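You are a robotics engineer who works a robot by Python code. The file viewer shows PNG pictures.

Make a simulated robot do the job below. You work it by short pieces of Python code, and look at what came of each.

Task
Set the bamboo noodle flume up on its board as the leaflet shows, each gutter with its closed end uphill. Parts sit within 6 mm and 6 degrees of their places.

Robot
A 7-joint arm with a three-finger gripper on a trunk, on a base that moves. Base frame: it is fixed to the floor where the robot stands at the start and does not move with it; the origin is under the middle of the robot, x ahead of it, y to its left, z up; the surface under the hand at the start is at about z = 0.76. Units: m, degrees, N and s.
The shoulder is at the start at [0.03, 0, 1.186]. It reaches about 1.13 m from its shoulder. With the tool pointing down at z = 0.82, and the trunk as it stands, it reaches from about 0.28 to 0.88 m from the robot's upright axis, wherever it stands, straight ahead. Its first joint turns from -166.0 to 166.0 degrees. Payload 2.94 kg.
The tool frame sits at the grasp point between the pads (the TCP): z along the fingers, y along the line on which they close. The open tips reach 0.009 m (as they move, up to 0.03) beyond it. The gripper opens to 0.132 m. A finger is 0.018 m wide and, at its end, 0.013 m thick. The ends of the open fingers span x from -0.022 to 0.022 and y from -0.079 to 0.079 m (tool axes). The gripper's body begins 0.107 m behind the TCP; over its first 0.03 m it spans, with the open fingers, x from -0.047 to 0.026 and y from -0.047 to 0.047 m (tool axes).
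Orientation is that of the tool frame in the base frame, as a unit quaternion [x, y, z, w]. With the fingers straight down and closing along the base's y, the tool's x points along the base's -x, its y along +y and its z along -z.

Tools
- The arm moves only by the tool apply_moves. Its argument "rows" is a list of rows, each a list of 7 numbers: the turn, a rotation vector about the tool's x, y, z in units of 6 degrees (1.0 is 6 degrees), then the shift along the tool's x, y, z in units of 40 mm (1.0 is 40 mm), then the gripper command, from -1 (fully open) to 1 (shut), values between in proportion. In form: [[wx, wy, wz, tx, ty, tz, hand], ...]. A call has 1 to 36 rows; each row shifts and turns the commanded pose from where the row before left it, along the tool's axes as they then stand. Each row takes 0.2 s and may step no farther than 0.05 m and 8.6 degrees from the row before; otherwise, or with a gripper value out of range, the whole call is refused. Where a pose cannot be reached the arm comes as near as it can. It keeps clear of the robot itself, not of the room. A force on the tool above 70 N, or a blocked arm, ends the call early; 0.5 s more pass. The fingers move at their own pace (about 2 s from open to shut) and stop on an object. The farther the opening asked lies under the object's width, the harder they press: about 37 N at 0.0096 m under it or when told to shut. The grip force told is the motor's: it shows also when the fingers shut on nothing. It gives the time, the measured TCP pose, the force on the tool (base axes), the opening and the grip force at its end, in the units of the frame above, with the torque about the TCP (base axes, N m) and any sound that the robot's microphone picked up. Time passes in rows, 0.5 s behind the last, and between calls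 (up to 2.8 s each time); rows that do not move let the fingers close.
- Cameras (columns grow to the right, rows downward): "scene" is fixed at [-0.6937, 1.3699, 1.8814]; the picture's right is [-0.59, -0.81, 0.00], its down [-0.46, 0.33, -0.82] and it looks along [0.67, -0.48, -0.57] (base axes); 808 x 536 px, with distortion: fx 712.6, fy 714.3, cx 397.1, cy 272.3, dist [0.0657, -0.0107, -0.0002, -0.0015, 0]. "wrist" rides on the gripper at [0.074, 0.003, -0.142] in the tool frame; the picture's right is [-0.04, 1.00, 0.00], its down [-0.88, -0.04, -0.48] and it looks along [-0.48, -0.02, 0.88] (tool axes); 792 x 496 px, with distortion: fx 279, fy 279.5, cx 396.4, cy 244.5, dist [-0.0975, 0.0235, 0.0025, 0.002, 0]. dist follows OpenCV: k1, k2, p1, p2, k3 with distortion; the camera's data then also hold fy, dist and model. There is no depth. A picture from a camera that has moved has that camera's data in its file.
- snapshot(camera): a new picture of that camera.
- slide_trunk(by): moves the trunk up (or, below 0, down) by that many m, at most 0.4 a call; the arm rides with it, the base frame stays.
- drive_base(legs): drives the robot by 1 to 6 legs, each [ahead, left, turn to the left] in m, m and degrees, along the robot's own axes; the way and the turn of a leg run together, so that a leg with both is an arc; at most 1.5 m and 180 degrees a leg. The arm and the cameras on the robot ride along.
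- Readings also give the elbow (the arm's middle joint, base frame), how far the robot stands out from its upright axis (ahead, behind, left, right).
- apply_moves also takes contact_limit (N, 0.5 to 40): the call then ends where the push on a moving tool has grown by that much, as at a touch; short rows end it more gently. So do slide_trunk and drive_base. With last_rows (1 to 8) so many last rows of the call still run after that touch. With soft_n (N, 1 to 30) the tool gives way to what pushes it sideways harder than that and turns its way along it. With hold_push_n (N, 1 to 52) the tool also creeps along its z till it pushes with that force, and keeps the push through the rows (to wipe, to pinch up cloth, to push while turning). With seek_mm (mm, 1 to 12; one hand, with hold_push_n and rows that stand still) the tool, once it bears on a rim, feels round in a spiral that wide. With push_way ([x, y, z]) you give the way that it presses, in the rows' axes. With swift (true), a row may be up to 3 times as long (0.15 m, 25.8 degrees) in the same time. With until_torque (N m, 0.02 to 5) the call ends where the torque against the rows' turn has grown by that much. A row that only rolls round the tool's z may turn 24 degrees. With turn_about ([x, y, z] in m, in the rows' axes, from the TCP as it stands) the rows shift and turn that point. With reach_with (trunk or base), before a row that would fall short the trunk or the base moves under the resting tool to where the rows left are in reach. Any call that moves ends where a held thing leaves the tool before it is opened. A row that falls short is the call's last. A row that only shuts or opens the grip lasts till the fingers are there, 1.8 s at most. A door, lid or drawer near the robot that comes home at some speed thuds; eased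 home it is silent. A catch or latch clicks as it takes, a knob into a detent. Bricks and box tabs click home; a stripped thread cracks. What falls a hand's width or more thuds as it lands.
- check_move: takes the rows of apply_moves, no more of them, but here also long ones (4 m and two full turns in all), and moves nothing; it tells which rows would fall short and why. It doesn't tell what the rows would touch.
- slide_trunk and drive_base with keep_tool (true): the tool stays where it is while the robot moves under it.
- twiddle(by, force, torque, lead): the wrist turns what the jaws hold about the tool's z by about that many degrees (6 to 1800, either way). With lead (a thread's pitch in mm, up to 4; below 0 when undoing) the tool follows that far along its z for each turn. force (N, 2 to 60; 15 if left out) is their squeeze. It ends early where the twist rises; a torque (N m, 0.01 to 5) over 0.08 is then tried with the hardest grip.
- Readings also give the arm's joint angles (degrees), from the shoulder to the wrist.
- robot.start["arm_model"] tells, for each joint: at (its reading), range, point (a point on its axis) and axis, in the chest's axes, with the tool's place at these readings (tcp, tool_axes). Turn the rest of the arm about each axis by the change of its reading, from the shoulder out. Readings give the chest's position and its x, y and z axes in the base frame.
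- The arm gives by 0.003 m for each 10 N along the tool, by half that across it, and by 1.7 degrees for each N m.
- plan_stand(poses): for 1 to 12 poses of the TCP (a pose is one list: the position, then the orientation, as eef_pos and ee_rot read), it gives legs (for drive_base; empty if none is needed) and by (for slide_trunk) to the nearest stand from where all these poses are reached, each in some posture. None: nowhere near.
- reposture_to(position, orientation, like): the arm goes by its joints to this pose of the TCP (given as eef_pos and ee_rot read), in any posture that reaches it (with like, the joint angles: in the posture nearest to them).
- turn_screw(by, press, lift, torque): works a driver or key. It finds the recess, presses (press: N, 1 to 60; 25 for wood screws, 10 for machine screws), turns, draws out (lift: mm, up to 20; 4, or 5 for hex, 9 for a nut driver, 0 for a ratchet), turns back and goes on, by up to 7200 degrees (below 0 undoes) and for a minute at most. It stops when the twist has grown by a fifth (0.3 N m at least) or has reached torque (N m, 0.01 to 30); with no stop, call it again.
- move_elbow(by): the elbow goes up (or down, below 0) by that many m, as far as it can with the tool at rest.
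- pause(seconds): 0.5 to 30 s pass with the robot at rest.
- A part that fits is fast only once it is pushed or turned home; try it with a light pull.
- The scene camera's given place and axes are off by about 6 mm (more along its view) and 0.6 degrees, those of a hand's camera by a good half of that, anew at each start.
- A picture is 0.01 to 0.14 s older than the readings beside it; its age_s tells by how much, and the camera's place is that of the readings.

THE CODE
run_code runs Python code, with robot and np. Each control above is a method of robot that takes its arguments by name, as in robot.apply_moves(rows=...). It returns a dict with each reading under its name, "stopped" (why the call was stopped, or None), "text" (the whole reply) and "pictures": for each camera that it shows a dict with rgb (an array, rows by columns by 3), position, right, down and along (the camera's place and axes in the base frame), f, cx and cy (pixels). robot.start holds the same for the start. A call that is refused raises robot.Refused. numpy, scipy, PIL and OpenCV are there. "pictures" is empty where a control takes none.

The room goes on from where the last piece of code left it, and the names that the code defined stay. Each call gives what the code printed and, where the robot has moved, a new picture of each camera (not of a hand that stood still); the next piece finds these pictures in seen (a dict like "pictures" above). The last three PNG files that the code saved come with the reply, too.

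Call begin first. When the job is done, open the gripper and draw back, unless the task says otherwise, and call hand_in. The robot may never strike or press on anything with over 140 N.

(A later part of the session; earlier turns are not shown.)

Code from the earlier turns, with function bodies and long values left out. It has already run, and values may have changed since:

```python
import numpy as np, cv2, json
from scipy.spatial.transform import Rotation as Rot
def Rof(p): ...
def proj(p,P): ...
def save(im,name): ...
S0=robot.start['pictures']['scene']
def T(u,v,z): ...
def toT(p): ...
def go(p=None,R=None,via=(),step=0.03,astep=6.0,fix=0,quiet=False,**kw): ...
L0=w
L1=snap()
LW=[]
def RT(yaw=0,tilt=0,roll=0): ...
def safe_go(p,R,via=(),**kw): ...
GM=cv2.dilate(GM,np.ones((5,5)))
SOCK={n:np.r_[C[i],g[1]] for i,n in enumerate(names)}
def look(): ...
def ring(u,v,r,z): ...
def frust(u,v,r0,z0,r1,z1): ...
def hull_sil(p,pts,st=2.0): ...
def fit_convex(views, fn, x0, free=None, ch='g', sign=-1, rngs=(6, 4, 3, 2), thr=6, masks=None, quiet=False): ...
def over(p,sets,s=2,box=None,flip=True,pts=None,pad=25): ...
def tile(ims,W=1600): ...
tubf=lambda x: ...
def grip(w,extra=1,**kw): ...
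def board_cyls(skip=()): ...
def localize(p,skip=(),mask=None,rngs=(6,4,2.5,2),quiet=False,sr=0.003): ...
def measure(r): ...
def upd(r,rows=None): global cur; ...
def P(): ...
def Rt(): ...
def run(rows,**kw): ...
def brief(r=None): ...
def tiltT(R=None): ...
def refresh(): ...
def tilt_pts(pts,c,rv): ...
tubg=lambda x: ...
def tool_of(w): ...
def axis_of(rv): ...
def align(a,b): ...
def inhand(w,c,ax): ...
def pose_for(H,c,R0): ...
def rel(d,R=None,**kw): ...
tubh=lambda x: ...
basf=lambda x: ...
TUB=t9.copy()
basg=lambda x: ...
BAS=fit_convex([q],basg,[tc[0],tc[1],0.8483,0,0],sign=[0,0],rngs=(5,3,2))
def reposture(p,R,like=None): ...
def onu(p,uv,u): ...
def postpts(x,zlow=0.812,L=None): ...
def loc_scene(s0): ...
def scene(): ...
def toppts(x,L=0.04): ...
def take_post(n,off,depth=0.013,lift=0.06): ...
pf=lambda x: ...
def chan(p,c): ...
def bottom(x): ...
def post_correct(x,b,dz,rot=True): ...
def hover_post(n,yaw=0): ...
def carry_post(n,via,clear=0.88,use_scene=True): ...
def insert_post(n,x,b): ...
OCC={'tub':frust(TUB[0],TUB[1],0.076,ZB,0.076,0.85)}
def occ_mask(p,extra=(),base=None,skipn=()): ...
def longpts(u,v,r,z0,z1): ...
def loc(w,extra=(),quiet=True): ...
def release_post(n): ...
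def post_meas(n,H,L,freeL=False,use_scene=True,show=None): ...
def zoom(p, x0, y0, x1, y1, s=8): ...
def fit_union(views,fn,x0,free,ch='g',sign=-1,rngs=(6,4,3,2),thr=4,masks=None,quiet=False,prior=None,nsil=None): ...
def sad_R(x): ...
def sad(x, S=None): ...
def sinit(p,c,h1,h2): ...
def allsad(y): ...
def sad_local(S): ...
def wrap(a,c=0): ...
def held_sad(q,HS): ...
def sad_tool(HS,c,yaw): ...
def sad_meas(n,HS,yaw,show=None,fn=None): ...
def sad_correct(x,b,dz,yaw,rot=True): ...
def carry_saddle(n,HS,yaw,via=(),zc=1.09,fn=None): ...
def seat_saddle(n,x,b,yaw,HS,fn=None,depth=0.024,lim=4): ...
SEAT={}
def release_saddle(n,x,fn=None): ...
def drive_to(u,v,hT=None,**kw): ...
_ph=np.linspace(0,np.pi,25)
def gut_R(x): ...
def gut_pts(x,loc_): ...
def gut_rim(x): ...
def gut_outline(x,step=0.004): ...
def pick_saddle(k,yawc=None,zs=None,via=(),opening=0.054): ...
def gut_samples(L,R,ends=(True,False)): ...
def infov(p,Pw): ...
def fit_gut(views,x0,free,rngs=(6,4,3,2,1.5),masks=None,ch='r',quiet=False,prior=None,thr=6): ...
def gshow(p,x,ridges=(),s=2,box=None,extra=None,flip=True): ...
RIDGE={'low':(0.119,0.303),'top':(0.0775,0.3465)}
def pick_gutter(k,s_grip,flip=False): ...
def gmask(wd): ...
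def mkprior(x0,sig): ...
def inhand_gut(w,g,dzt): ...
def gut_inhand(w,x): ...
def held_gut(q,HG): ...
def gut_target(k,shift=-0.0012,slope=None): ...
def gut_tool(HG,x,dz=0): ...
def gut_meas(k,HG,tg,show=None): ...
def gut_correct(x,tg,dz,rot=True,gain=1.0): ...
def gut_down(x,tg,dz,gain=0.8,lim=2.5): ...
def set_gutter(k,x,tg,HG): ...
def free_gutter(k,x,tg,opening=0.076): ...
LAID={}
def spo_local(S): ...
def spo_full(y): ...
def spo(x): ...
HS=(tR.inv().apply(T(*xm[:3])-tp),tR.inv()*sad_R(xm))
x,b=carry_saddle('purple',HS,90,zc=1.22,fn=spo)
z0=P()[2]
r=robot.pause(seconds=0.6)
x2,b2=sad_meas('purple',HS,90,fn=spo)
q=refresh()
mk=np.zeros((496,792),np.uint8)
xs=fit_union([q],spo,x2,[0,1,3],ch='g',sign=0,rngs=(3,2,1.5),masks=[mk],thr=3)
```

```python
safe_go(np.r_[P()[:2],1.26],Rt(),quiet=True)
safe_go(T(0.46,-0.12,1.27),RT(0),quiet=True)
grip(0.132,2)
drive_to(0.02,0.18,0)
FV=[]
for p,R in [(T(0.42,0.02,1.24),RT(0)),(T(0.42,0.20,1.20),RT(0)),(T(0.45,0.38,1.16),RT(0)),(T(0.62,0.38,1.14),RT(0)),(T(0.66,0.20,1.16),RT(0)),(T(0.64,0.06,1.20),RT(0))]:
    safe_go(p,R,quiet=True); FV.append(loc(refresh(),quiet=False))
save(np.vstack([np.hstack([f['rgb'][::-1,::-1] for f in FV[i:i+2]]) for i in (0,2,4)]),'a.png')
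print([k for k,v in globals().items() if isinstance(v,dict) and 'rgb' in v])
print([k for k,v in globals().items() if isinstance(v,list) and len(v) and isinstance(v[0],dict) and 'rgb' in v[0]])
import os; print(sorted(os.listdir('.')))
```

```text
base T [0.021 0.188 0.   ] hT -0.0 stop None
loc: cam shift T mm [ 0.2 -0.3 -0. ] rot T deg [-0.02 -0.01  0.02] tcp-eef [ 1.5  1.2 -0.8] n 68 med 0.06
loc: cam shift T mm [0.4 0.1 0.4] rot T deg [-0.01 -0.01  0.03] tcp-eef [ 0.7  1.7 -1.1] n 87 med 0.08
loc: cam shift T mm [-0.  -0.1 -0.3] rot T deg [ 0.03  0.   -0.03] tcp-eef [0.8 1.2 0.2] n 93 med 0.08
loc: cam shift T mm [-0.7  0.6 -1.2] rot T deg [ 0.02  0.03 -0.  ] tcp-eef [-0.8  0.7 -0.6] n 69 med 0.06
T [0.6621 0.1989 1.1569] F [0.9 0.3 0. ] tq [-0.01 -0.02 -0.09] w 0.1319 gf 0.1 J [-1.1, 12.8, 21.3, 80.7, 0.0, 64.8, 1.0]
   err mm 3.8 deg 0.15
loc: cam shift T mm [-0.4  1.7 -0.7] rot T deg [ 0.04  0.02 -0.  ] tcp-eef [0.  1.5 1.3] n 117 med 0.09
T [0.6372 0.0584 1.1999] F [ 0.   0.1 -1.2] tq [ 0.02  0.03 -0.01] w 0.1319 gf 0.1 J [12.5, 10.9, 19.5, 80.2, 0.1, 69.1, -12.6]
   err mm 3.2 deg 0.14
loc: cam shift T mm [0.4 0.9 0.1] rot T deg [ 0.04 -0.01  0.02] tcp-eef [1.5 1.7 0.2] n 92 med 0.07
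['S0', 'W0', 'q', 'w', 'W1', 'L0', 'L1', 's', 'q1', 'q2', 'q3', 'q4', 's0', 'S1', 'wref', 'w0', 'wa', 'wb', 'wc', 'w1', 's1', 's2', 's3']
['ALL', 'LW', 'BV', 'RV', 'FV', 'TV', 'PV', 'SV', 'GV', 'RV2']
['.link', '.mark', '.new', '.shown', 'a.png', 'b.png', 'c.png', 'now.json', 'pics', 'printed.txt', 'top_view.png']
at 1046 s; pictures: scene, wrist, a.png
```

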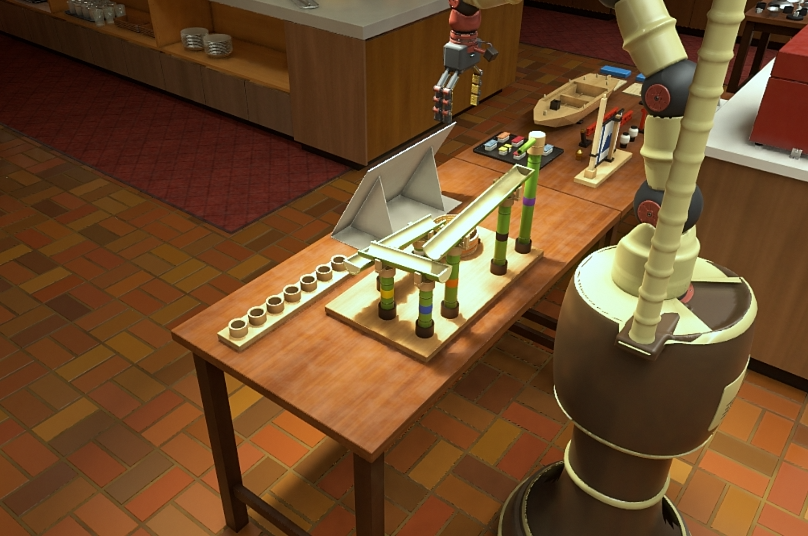

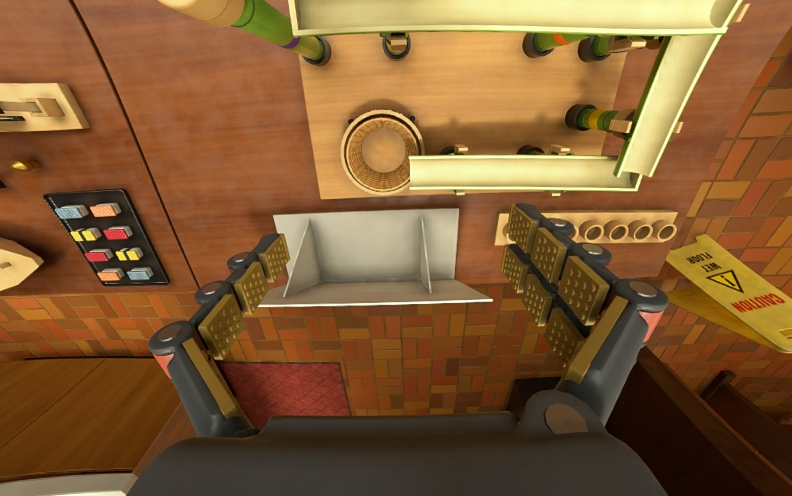

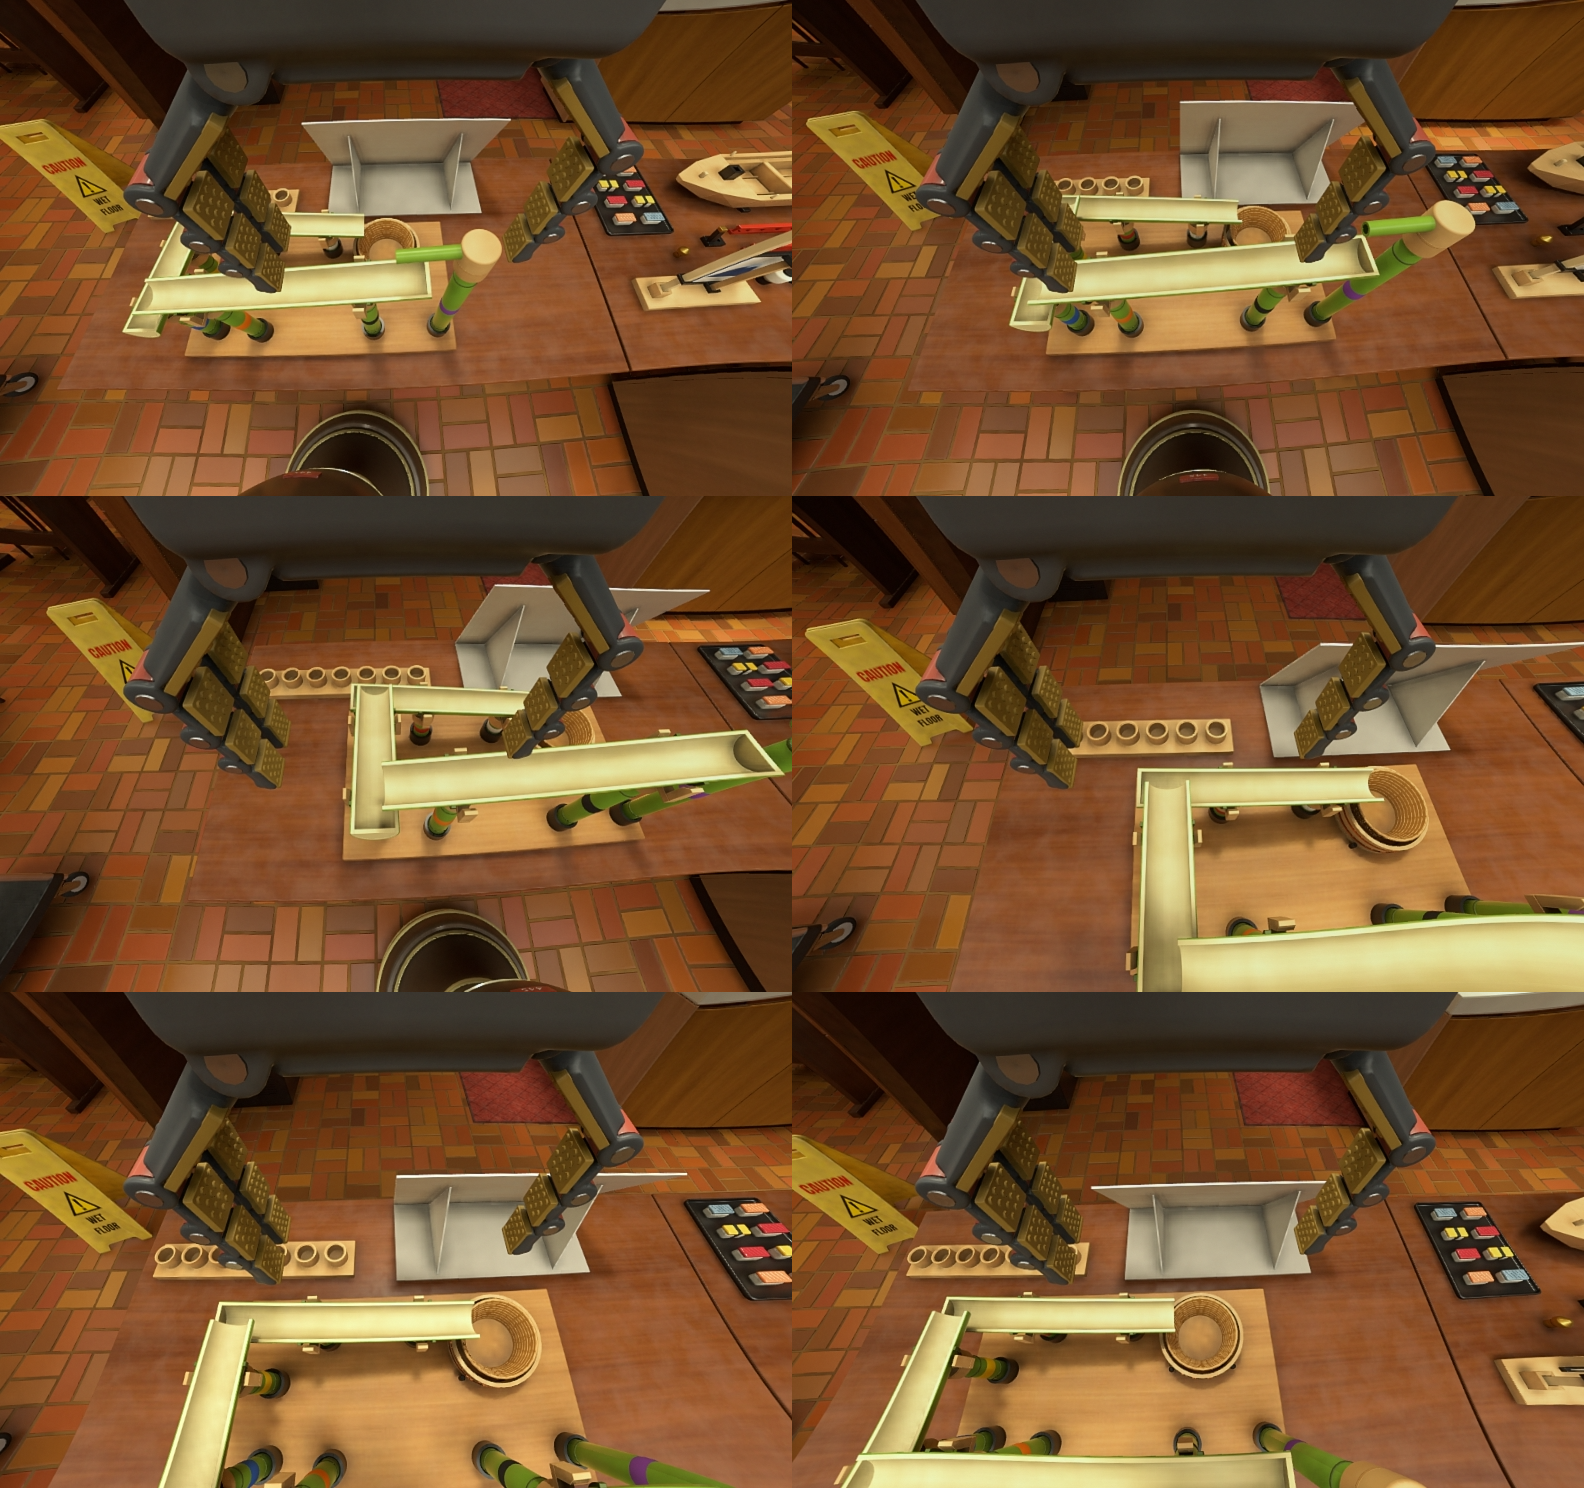

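```python
def ghull(x): return gut_pts(x,[[a,0.031*np.cos(p),-0.031*np.sin(p)] for a in np.linspace(-x[6]/2,x[6]/2,30) for p in _ph[::3]])
def maskof(p,hs):
    mk=GM.copy(); m2=np.zeros_like(mk)
    for pts in hs:
        c=(pts-p['position'])@Rof(p).T; ok=(c[:,2]>0.02)&(np.hypot(c[:,0],c[:,1])<2.2*c[:,2])
        if ok.sum()>3: cv2.fillConvexPoly(m2,cv2.convexHull(np.round(proj(p,pts[ok])).astype(np.int32)),1)
    return mk|cv2.dilate(m2,np.ones((5,5)))
FIN={}
above={'top':spo(xs),'mid':[ghull(LAID['top'])],'low':[ghull(LAID['top']),ghull(LAID['mid'])]}
for k in ('top','mid','low'):
    xk=fit_gut(FV,LAID[k],range(6),masks=[maskof(p,above[k]) for p in FV],rngs=(3,2,1.5))
    t0=gut_target(k,0); FIN[k]=xk
    print(k,'off nominal along/across/up mm',np.round(Rot.from_euler('z',-t0[3]).apply(xk[:3]-t0[:3])*1000,1),'ypr',np.round((np.degrees(xk[3:6]-t0[3:6])+180)%360-180,2))
xf=fit_union(FV[:2],spo,xs,range(6),ch='g',sign=0,rngs=(3,2,1.5),thr=3); print('spout',np.round((xf[:2]-toT(SOCK['purple'])[:2])*1000,1),np.round(np.degrees(xf[3:]),1))
save(np.vstack([np.hstack([gshow(FV[i],FIN[k],RIDGE[k],2,[190,10,600,330]) for i,k in r_]) for r_ in ([(1,'top'),(2,'mid')],[(4,'low'),(3,'mid')])]),'a.png')
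print(len(LW))
save(np.vstack([l['rgb'][::-1,::-1] for l in (L0,L1)]),'b.png')
```

```text
gutter [0.4778 0.1871 1.0398] ypr [89.92  5.93  1.14] R 0.0275 n 1053 end 111 med 0.21
top off nominal along/across/up mm [ 0.3 -0.1  1.8] ypr [-0.08  0.02  1.14]
gutter [0.5509 0.4048 0.9726] ypr [ 0.14  6.12 -0.17] R 0.0275 n 625 end 82 med 0.14
mid off nominal along/across/up mm [-0.9  0.   1.5] ypr [ 0.16 -0.14 -0.17]
gutter [0.673  0.2629 0.9081] ypr [-8.99e+01  6.01e+00  4.00e-02] R 0.0275 n 1165 end 54 med 0.12
low off nominal along/across/up mm [0.5 0.3 0.7] ypr [0.11 0.29 0.04]
[ 0.4763 -0.0669  1.0877  1.5798  0.009   0.0153] n 319 med px 0.26
spout [-1.4  1.4] [90.5  0.5  0.9]
10
at 1046 s; pictures: a.png, b.png
```

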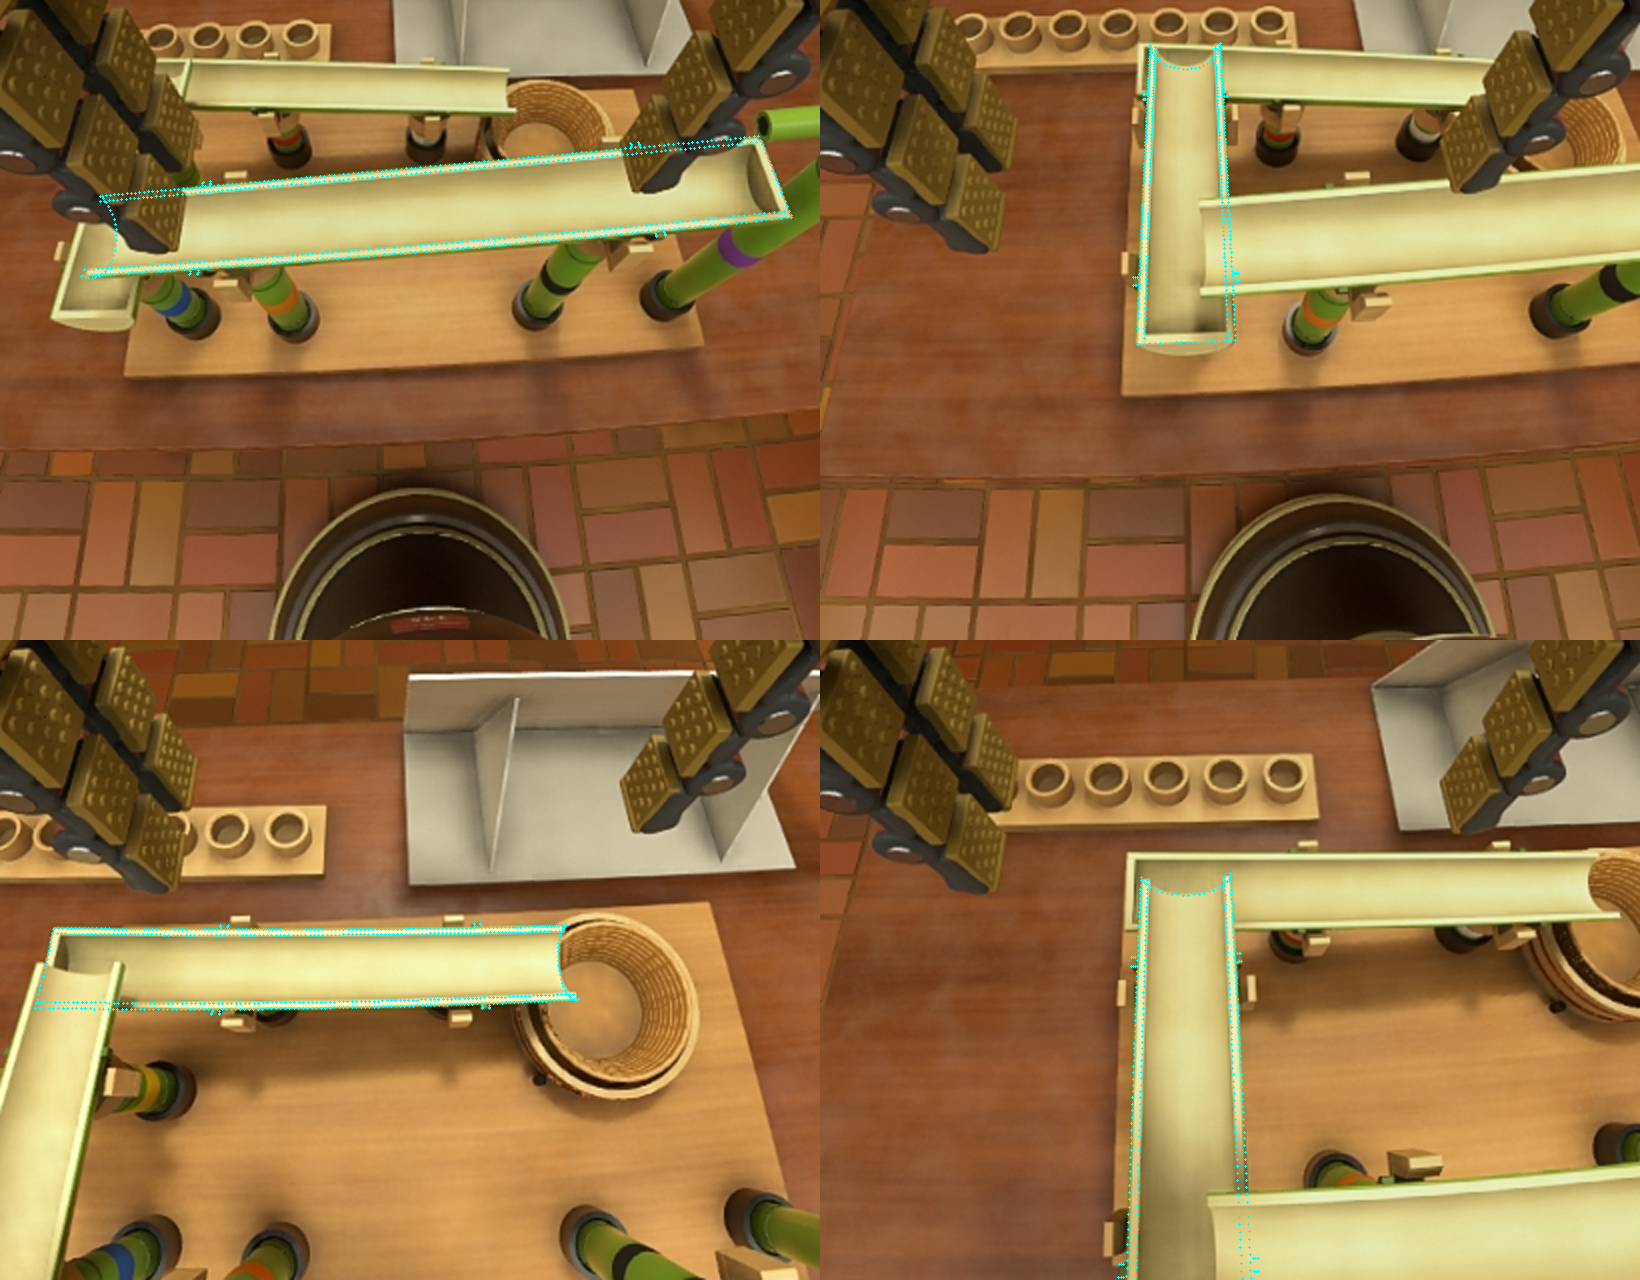

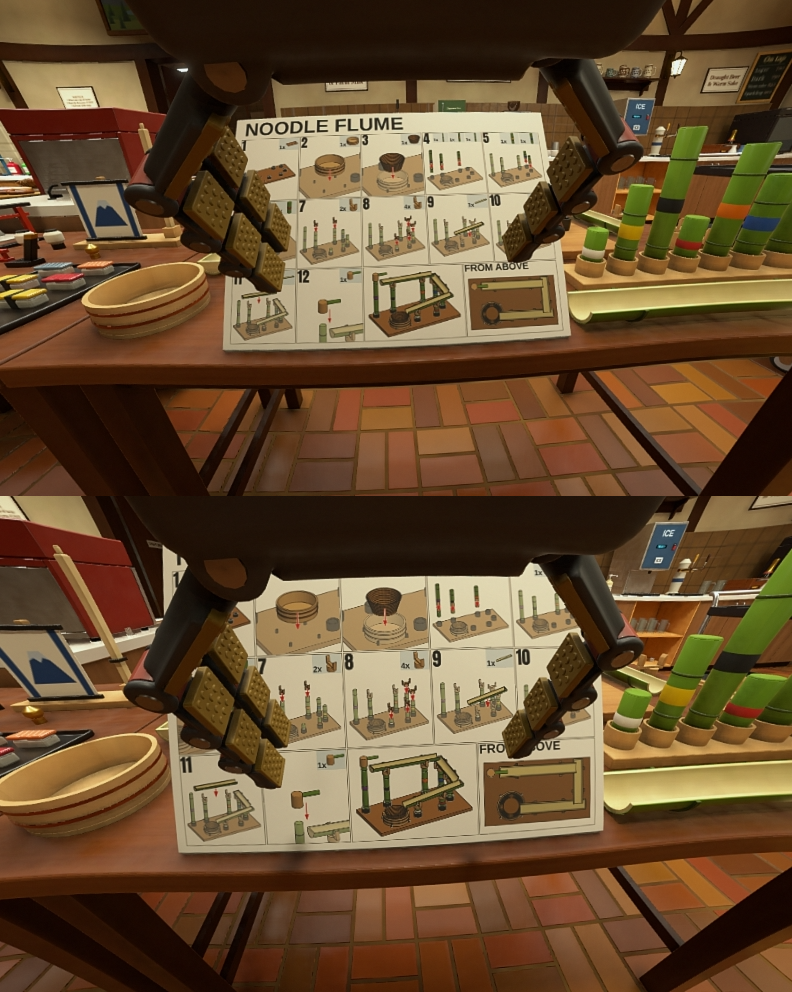

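```python
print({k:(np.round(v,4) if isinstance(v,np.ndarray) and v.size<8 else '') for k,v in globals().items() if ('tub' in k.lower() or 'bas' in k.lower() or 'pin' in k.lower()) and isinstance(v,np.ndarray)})
print({k:np.round(toT(v.mean(0)),4) for k,v in OCC.items()})
print(list(SOCK.keys()))
print([ (np.round(toT(np.r_[c[0],0])[:2],4),np.round(c[1:],4)) for c in board_cyls(())][7:])
s=scene()
save(np.vstack([S0['rgb'],s['rgb']]),'a.png')
p=FV[5]; uv=proj(p,np.array([T(0.652,0.035,0.82)]))[0]
im=over(p,[],8,[int(uv[0]-60),int(uv[1]-60),int(uv[0]+60),int(uv[1]+60)])
save(im,'b.png')
from PIL import Image
Image.open('top_view.png').save('c.png')
```

```text
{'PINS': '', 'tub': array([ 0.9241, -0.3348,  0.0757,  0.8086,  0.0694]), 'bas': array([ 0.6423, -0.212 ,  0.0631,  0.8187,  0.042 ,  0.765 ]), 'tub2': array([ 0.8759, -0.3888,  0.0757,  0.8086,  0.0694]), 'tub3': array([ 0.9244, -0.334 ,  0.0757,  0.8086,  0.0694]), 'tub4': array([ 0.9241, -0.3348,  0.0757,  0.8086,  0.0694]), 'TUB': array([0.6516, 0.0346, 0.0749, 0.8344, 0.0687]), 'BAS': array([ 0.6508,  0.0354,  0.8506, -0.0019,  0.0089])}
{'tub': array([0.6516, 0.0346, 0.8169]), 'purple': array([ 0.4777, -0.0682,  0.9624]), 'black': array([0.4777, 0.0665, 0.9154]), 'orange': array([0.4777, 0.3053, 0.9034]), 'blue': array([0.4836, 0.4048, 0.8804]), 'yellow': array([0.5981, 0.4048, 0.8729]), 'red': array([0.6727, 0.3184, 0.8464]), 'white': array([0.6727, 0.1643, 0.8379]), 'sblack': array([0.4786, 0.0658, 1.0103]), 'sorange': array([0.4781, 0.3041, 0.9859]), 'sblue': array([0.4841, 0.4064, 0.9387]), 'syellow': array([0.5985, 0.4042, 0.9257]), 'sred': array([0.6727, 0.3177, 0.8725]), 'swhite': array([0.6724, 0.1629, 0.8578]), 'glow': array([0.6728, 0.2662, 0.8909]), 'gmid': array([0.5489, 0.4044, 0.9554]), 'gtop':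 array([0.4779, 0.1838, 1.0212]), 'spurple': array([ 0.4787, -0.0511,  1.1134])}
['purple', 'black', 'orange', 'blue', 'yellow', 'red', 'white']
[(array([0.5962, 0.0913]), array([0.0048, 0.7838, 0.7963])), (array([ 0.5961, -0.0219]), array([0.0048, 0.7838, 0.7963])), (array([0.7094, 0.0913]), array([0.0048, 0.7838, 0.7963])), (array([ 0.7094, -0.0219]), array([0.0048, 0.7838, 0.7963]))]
at 1046 s; pictures: a.png, b.png, c.png
```

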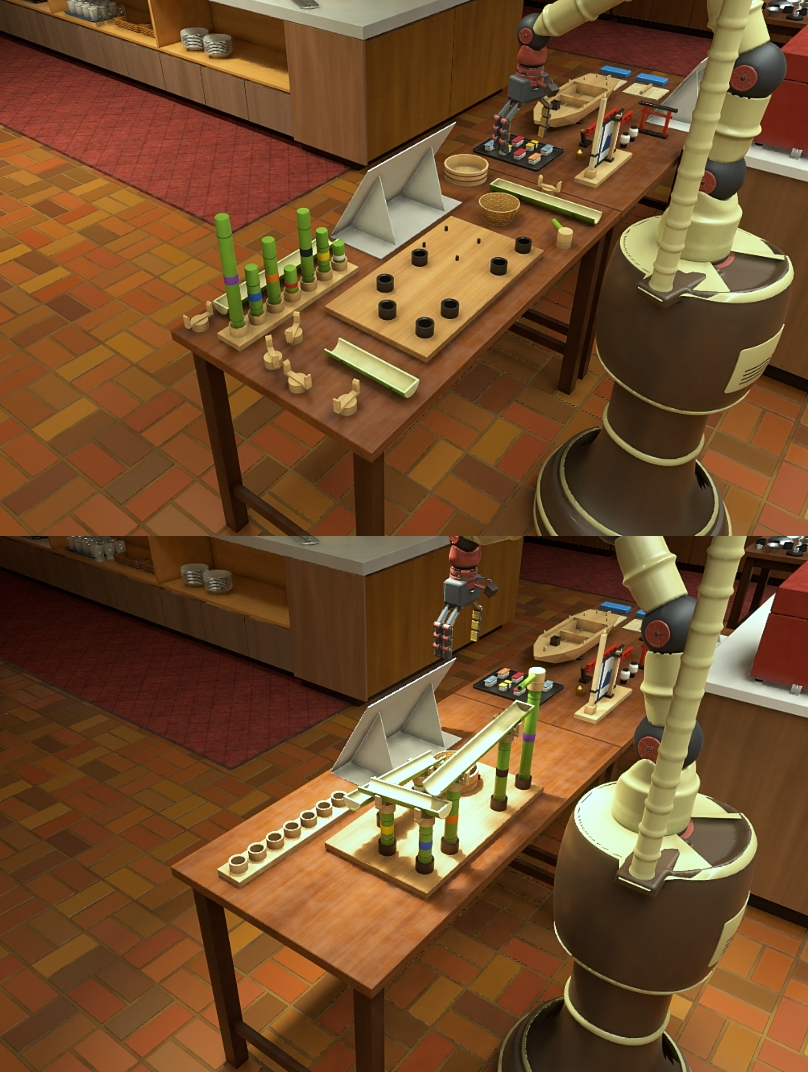

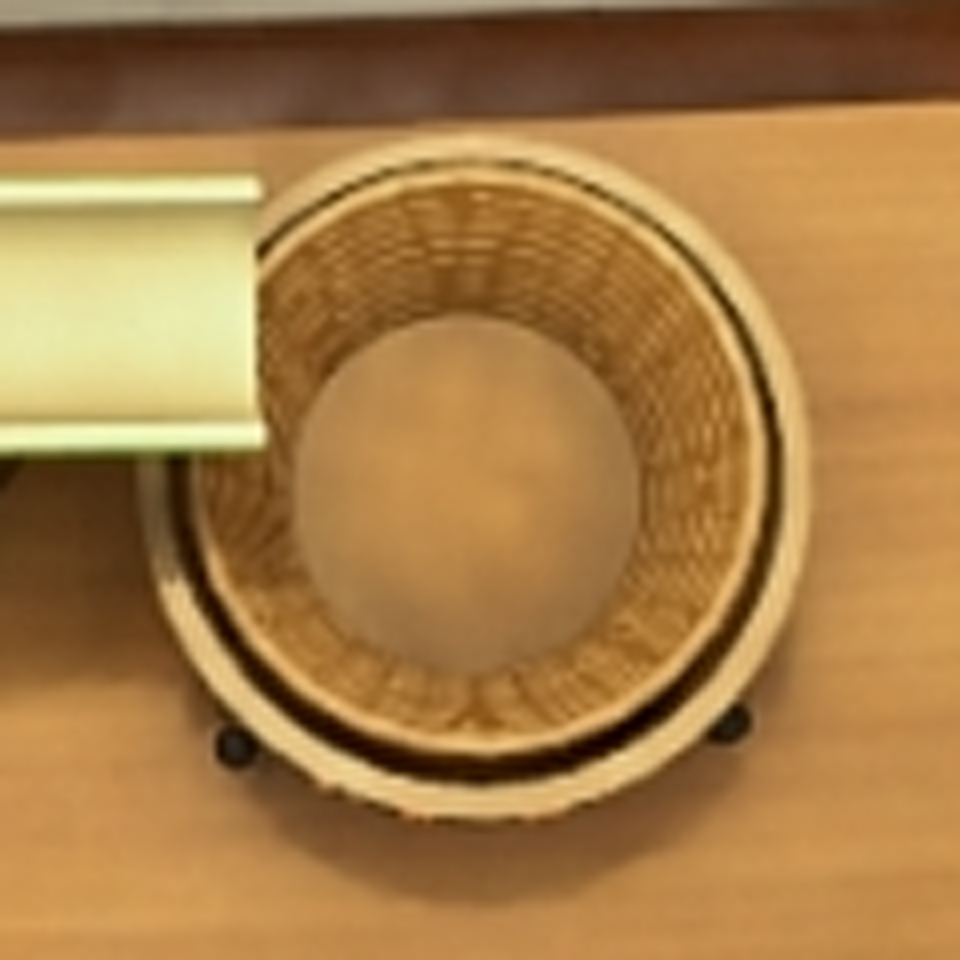

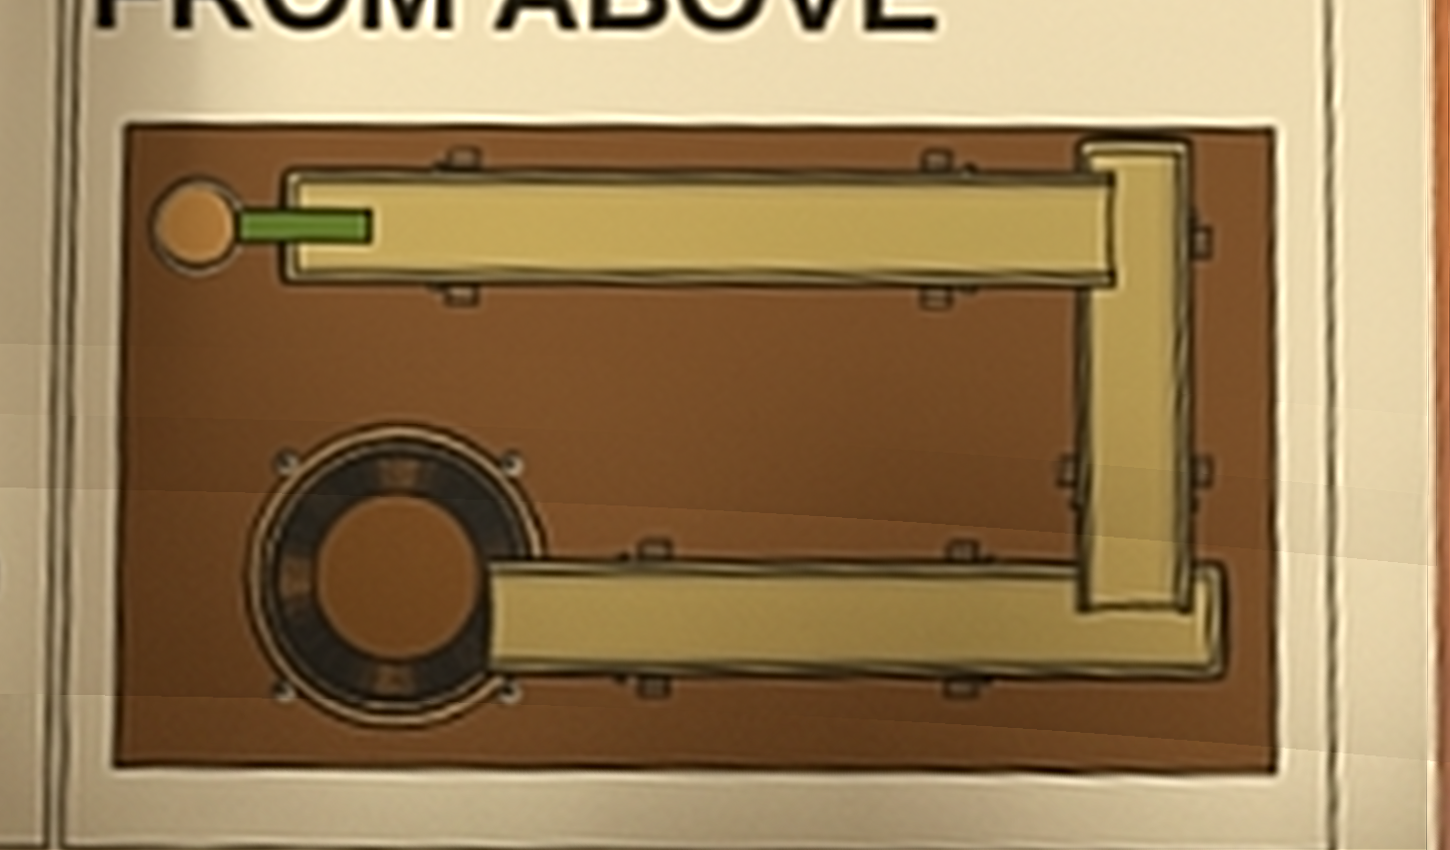

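```python
vs=FV[3:]; mks=[maskof(p,[ghull(FIN[k]) for k in FIN]) for p in vs]
t=fit_convex(vs,lambda x:tubh(x)[1:],TUB,free=[0,1],ch='g',sign=1,rngs=(2,1.5),masks=mks)
b_=fit_convex(vs,lambda x:basg(x)[:1],BAS,free=[0,1,2],ch='g',sign=-1,rngs=(2,1.5),masks=mks)
pc=np.array([0.6528,0.0347]); print('tub off',np.round((t[:2]-pc)*1000,1),'basket off',np.round((b_[:2]-pc)*1000,1),b_[2])
ims=[]
for n,i in (('black',1),('orange',2),('blue',3),('yellow',3),('red',4),('white',4)):
    ims.append(cv2.resize(over(FV[i],sad(SEAT[n])[2:],6,'auto',pad=12),None,fx=1,fy=1))
save(tile(ims),'a.png')
safe_go(T(0.40,0.19,1.30),RT(0),via=[(P()+[0,0,0.09],Rt())],quiet=True)
drive_to(-0.10,0.19,0)
r=robot.pause(seconds=3); upd(r); brief()
```

```text
[0.6521 0.0346 0.0749 0.8344 0.0687] n 301 med px 0.18
[ 0.6516  0.0355  0.8486 -0.0019  0.0089] n 242 med px 0.18
tub off [-0.7 -0.1] basket off [-1.2  0.8] 0.848626328725262
base T [-0.093  0.192  0.   ] hT -0.2 stop None
T [0.2809 0.1901 1.3009] F [ 0.6 -0.5  0.1] tq [-0.04  0.02 -0.03] w 0.1319 gf 0.0 J [0.2, -23.8, 18.3, 107.7, 0.0, 77.5, -0.2]
at 1055 s; pictures: scene, wrist, a.png
```

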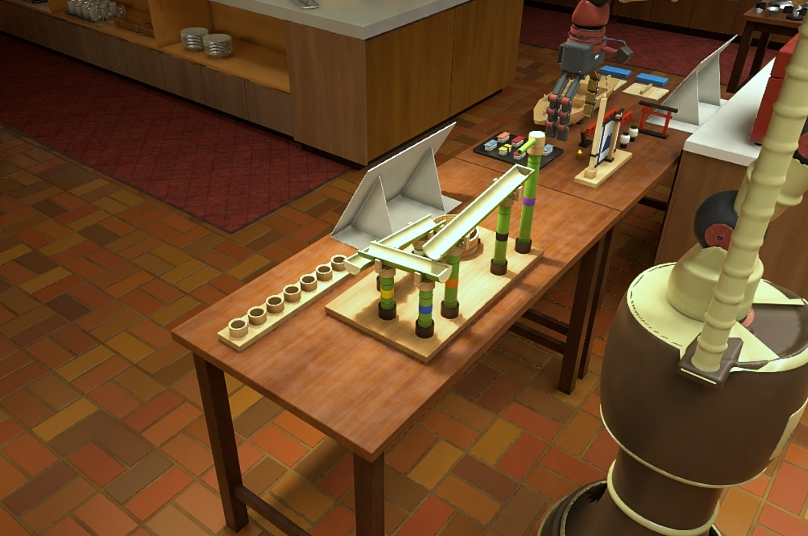

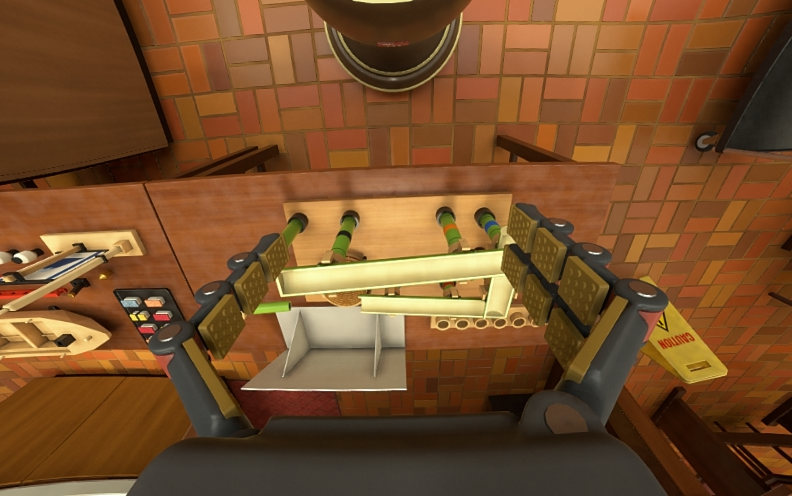

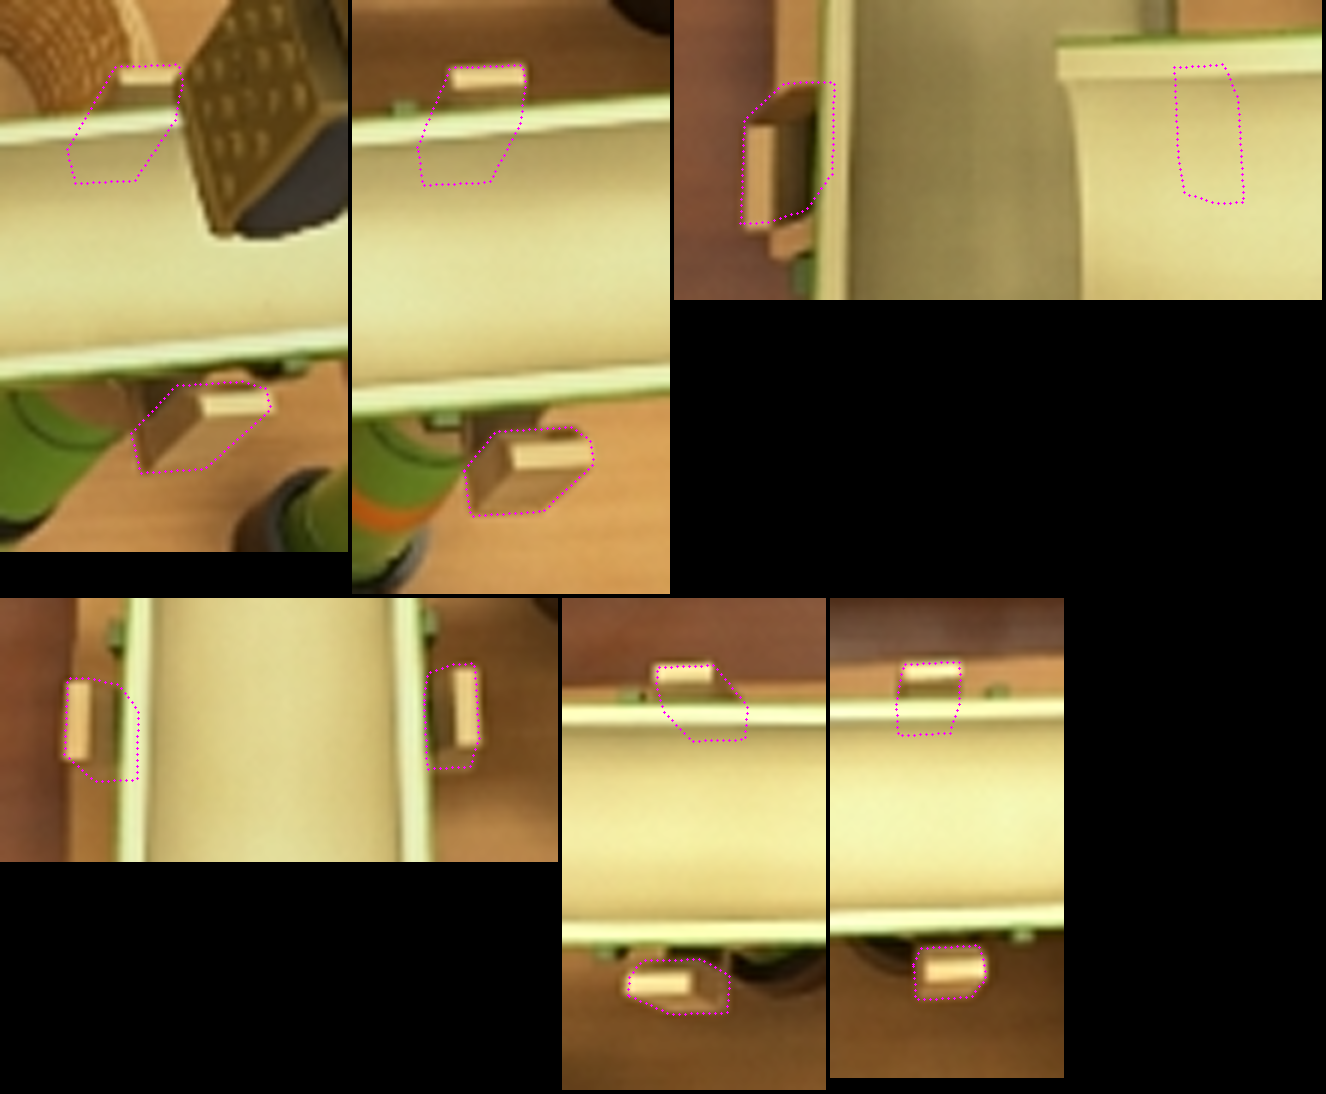

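Request:
hand_in()

```text
Handed in.
```

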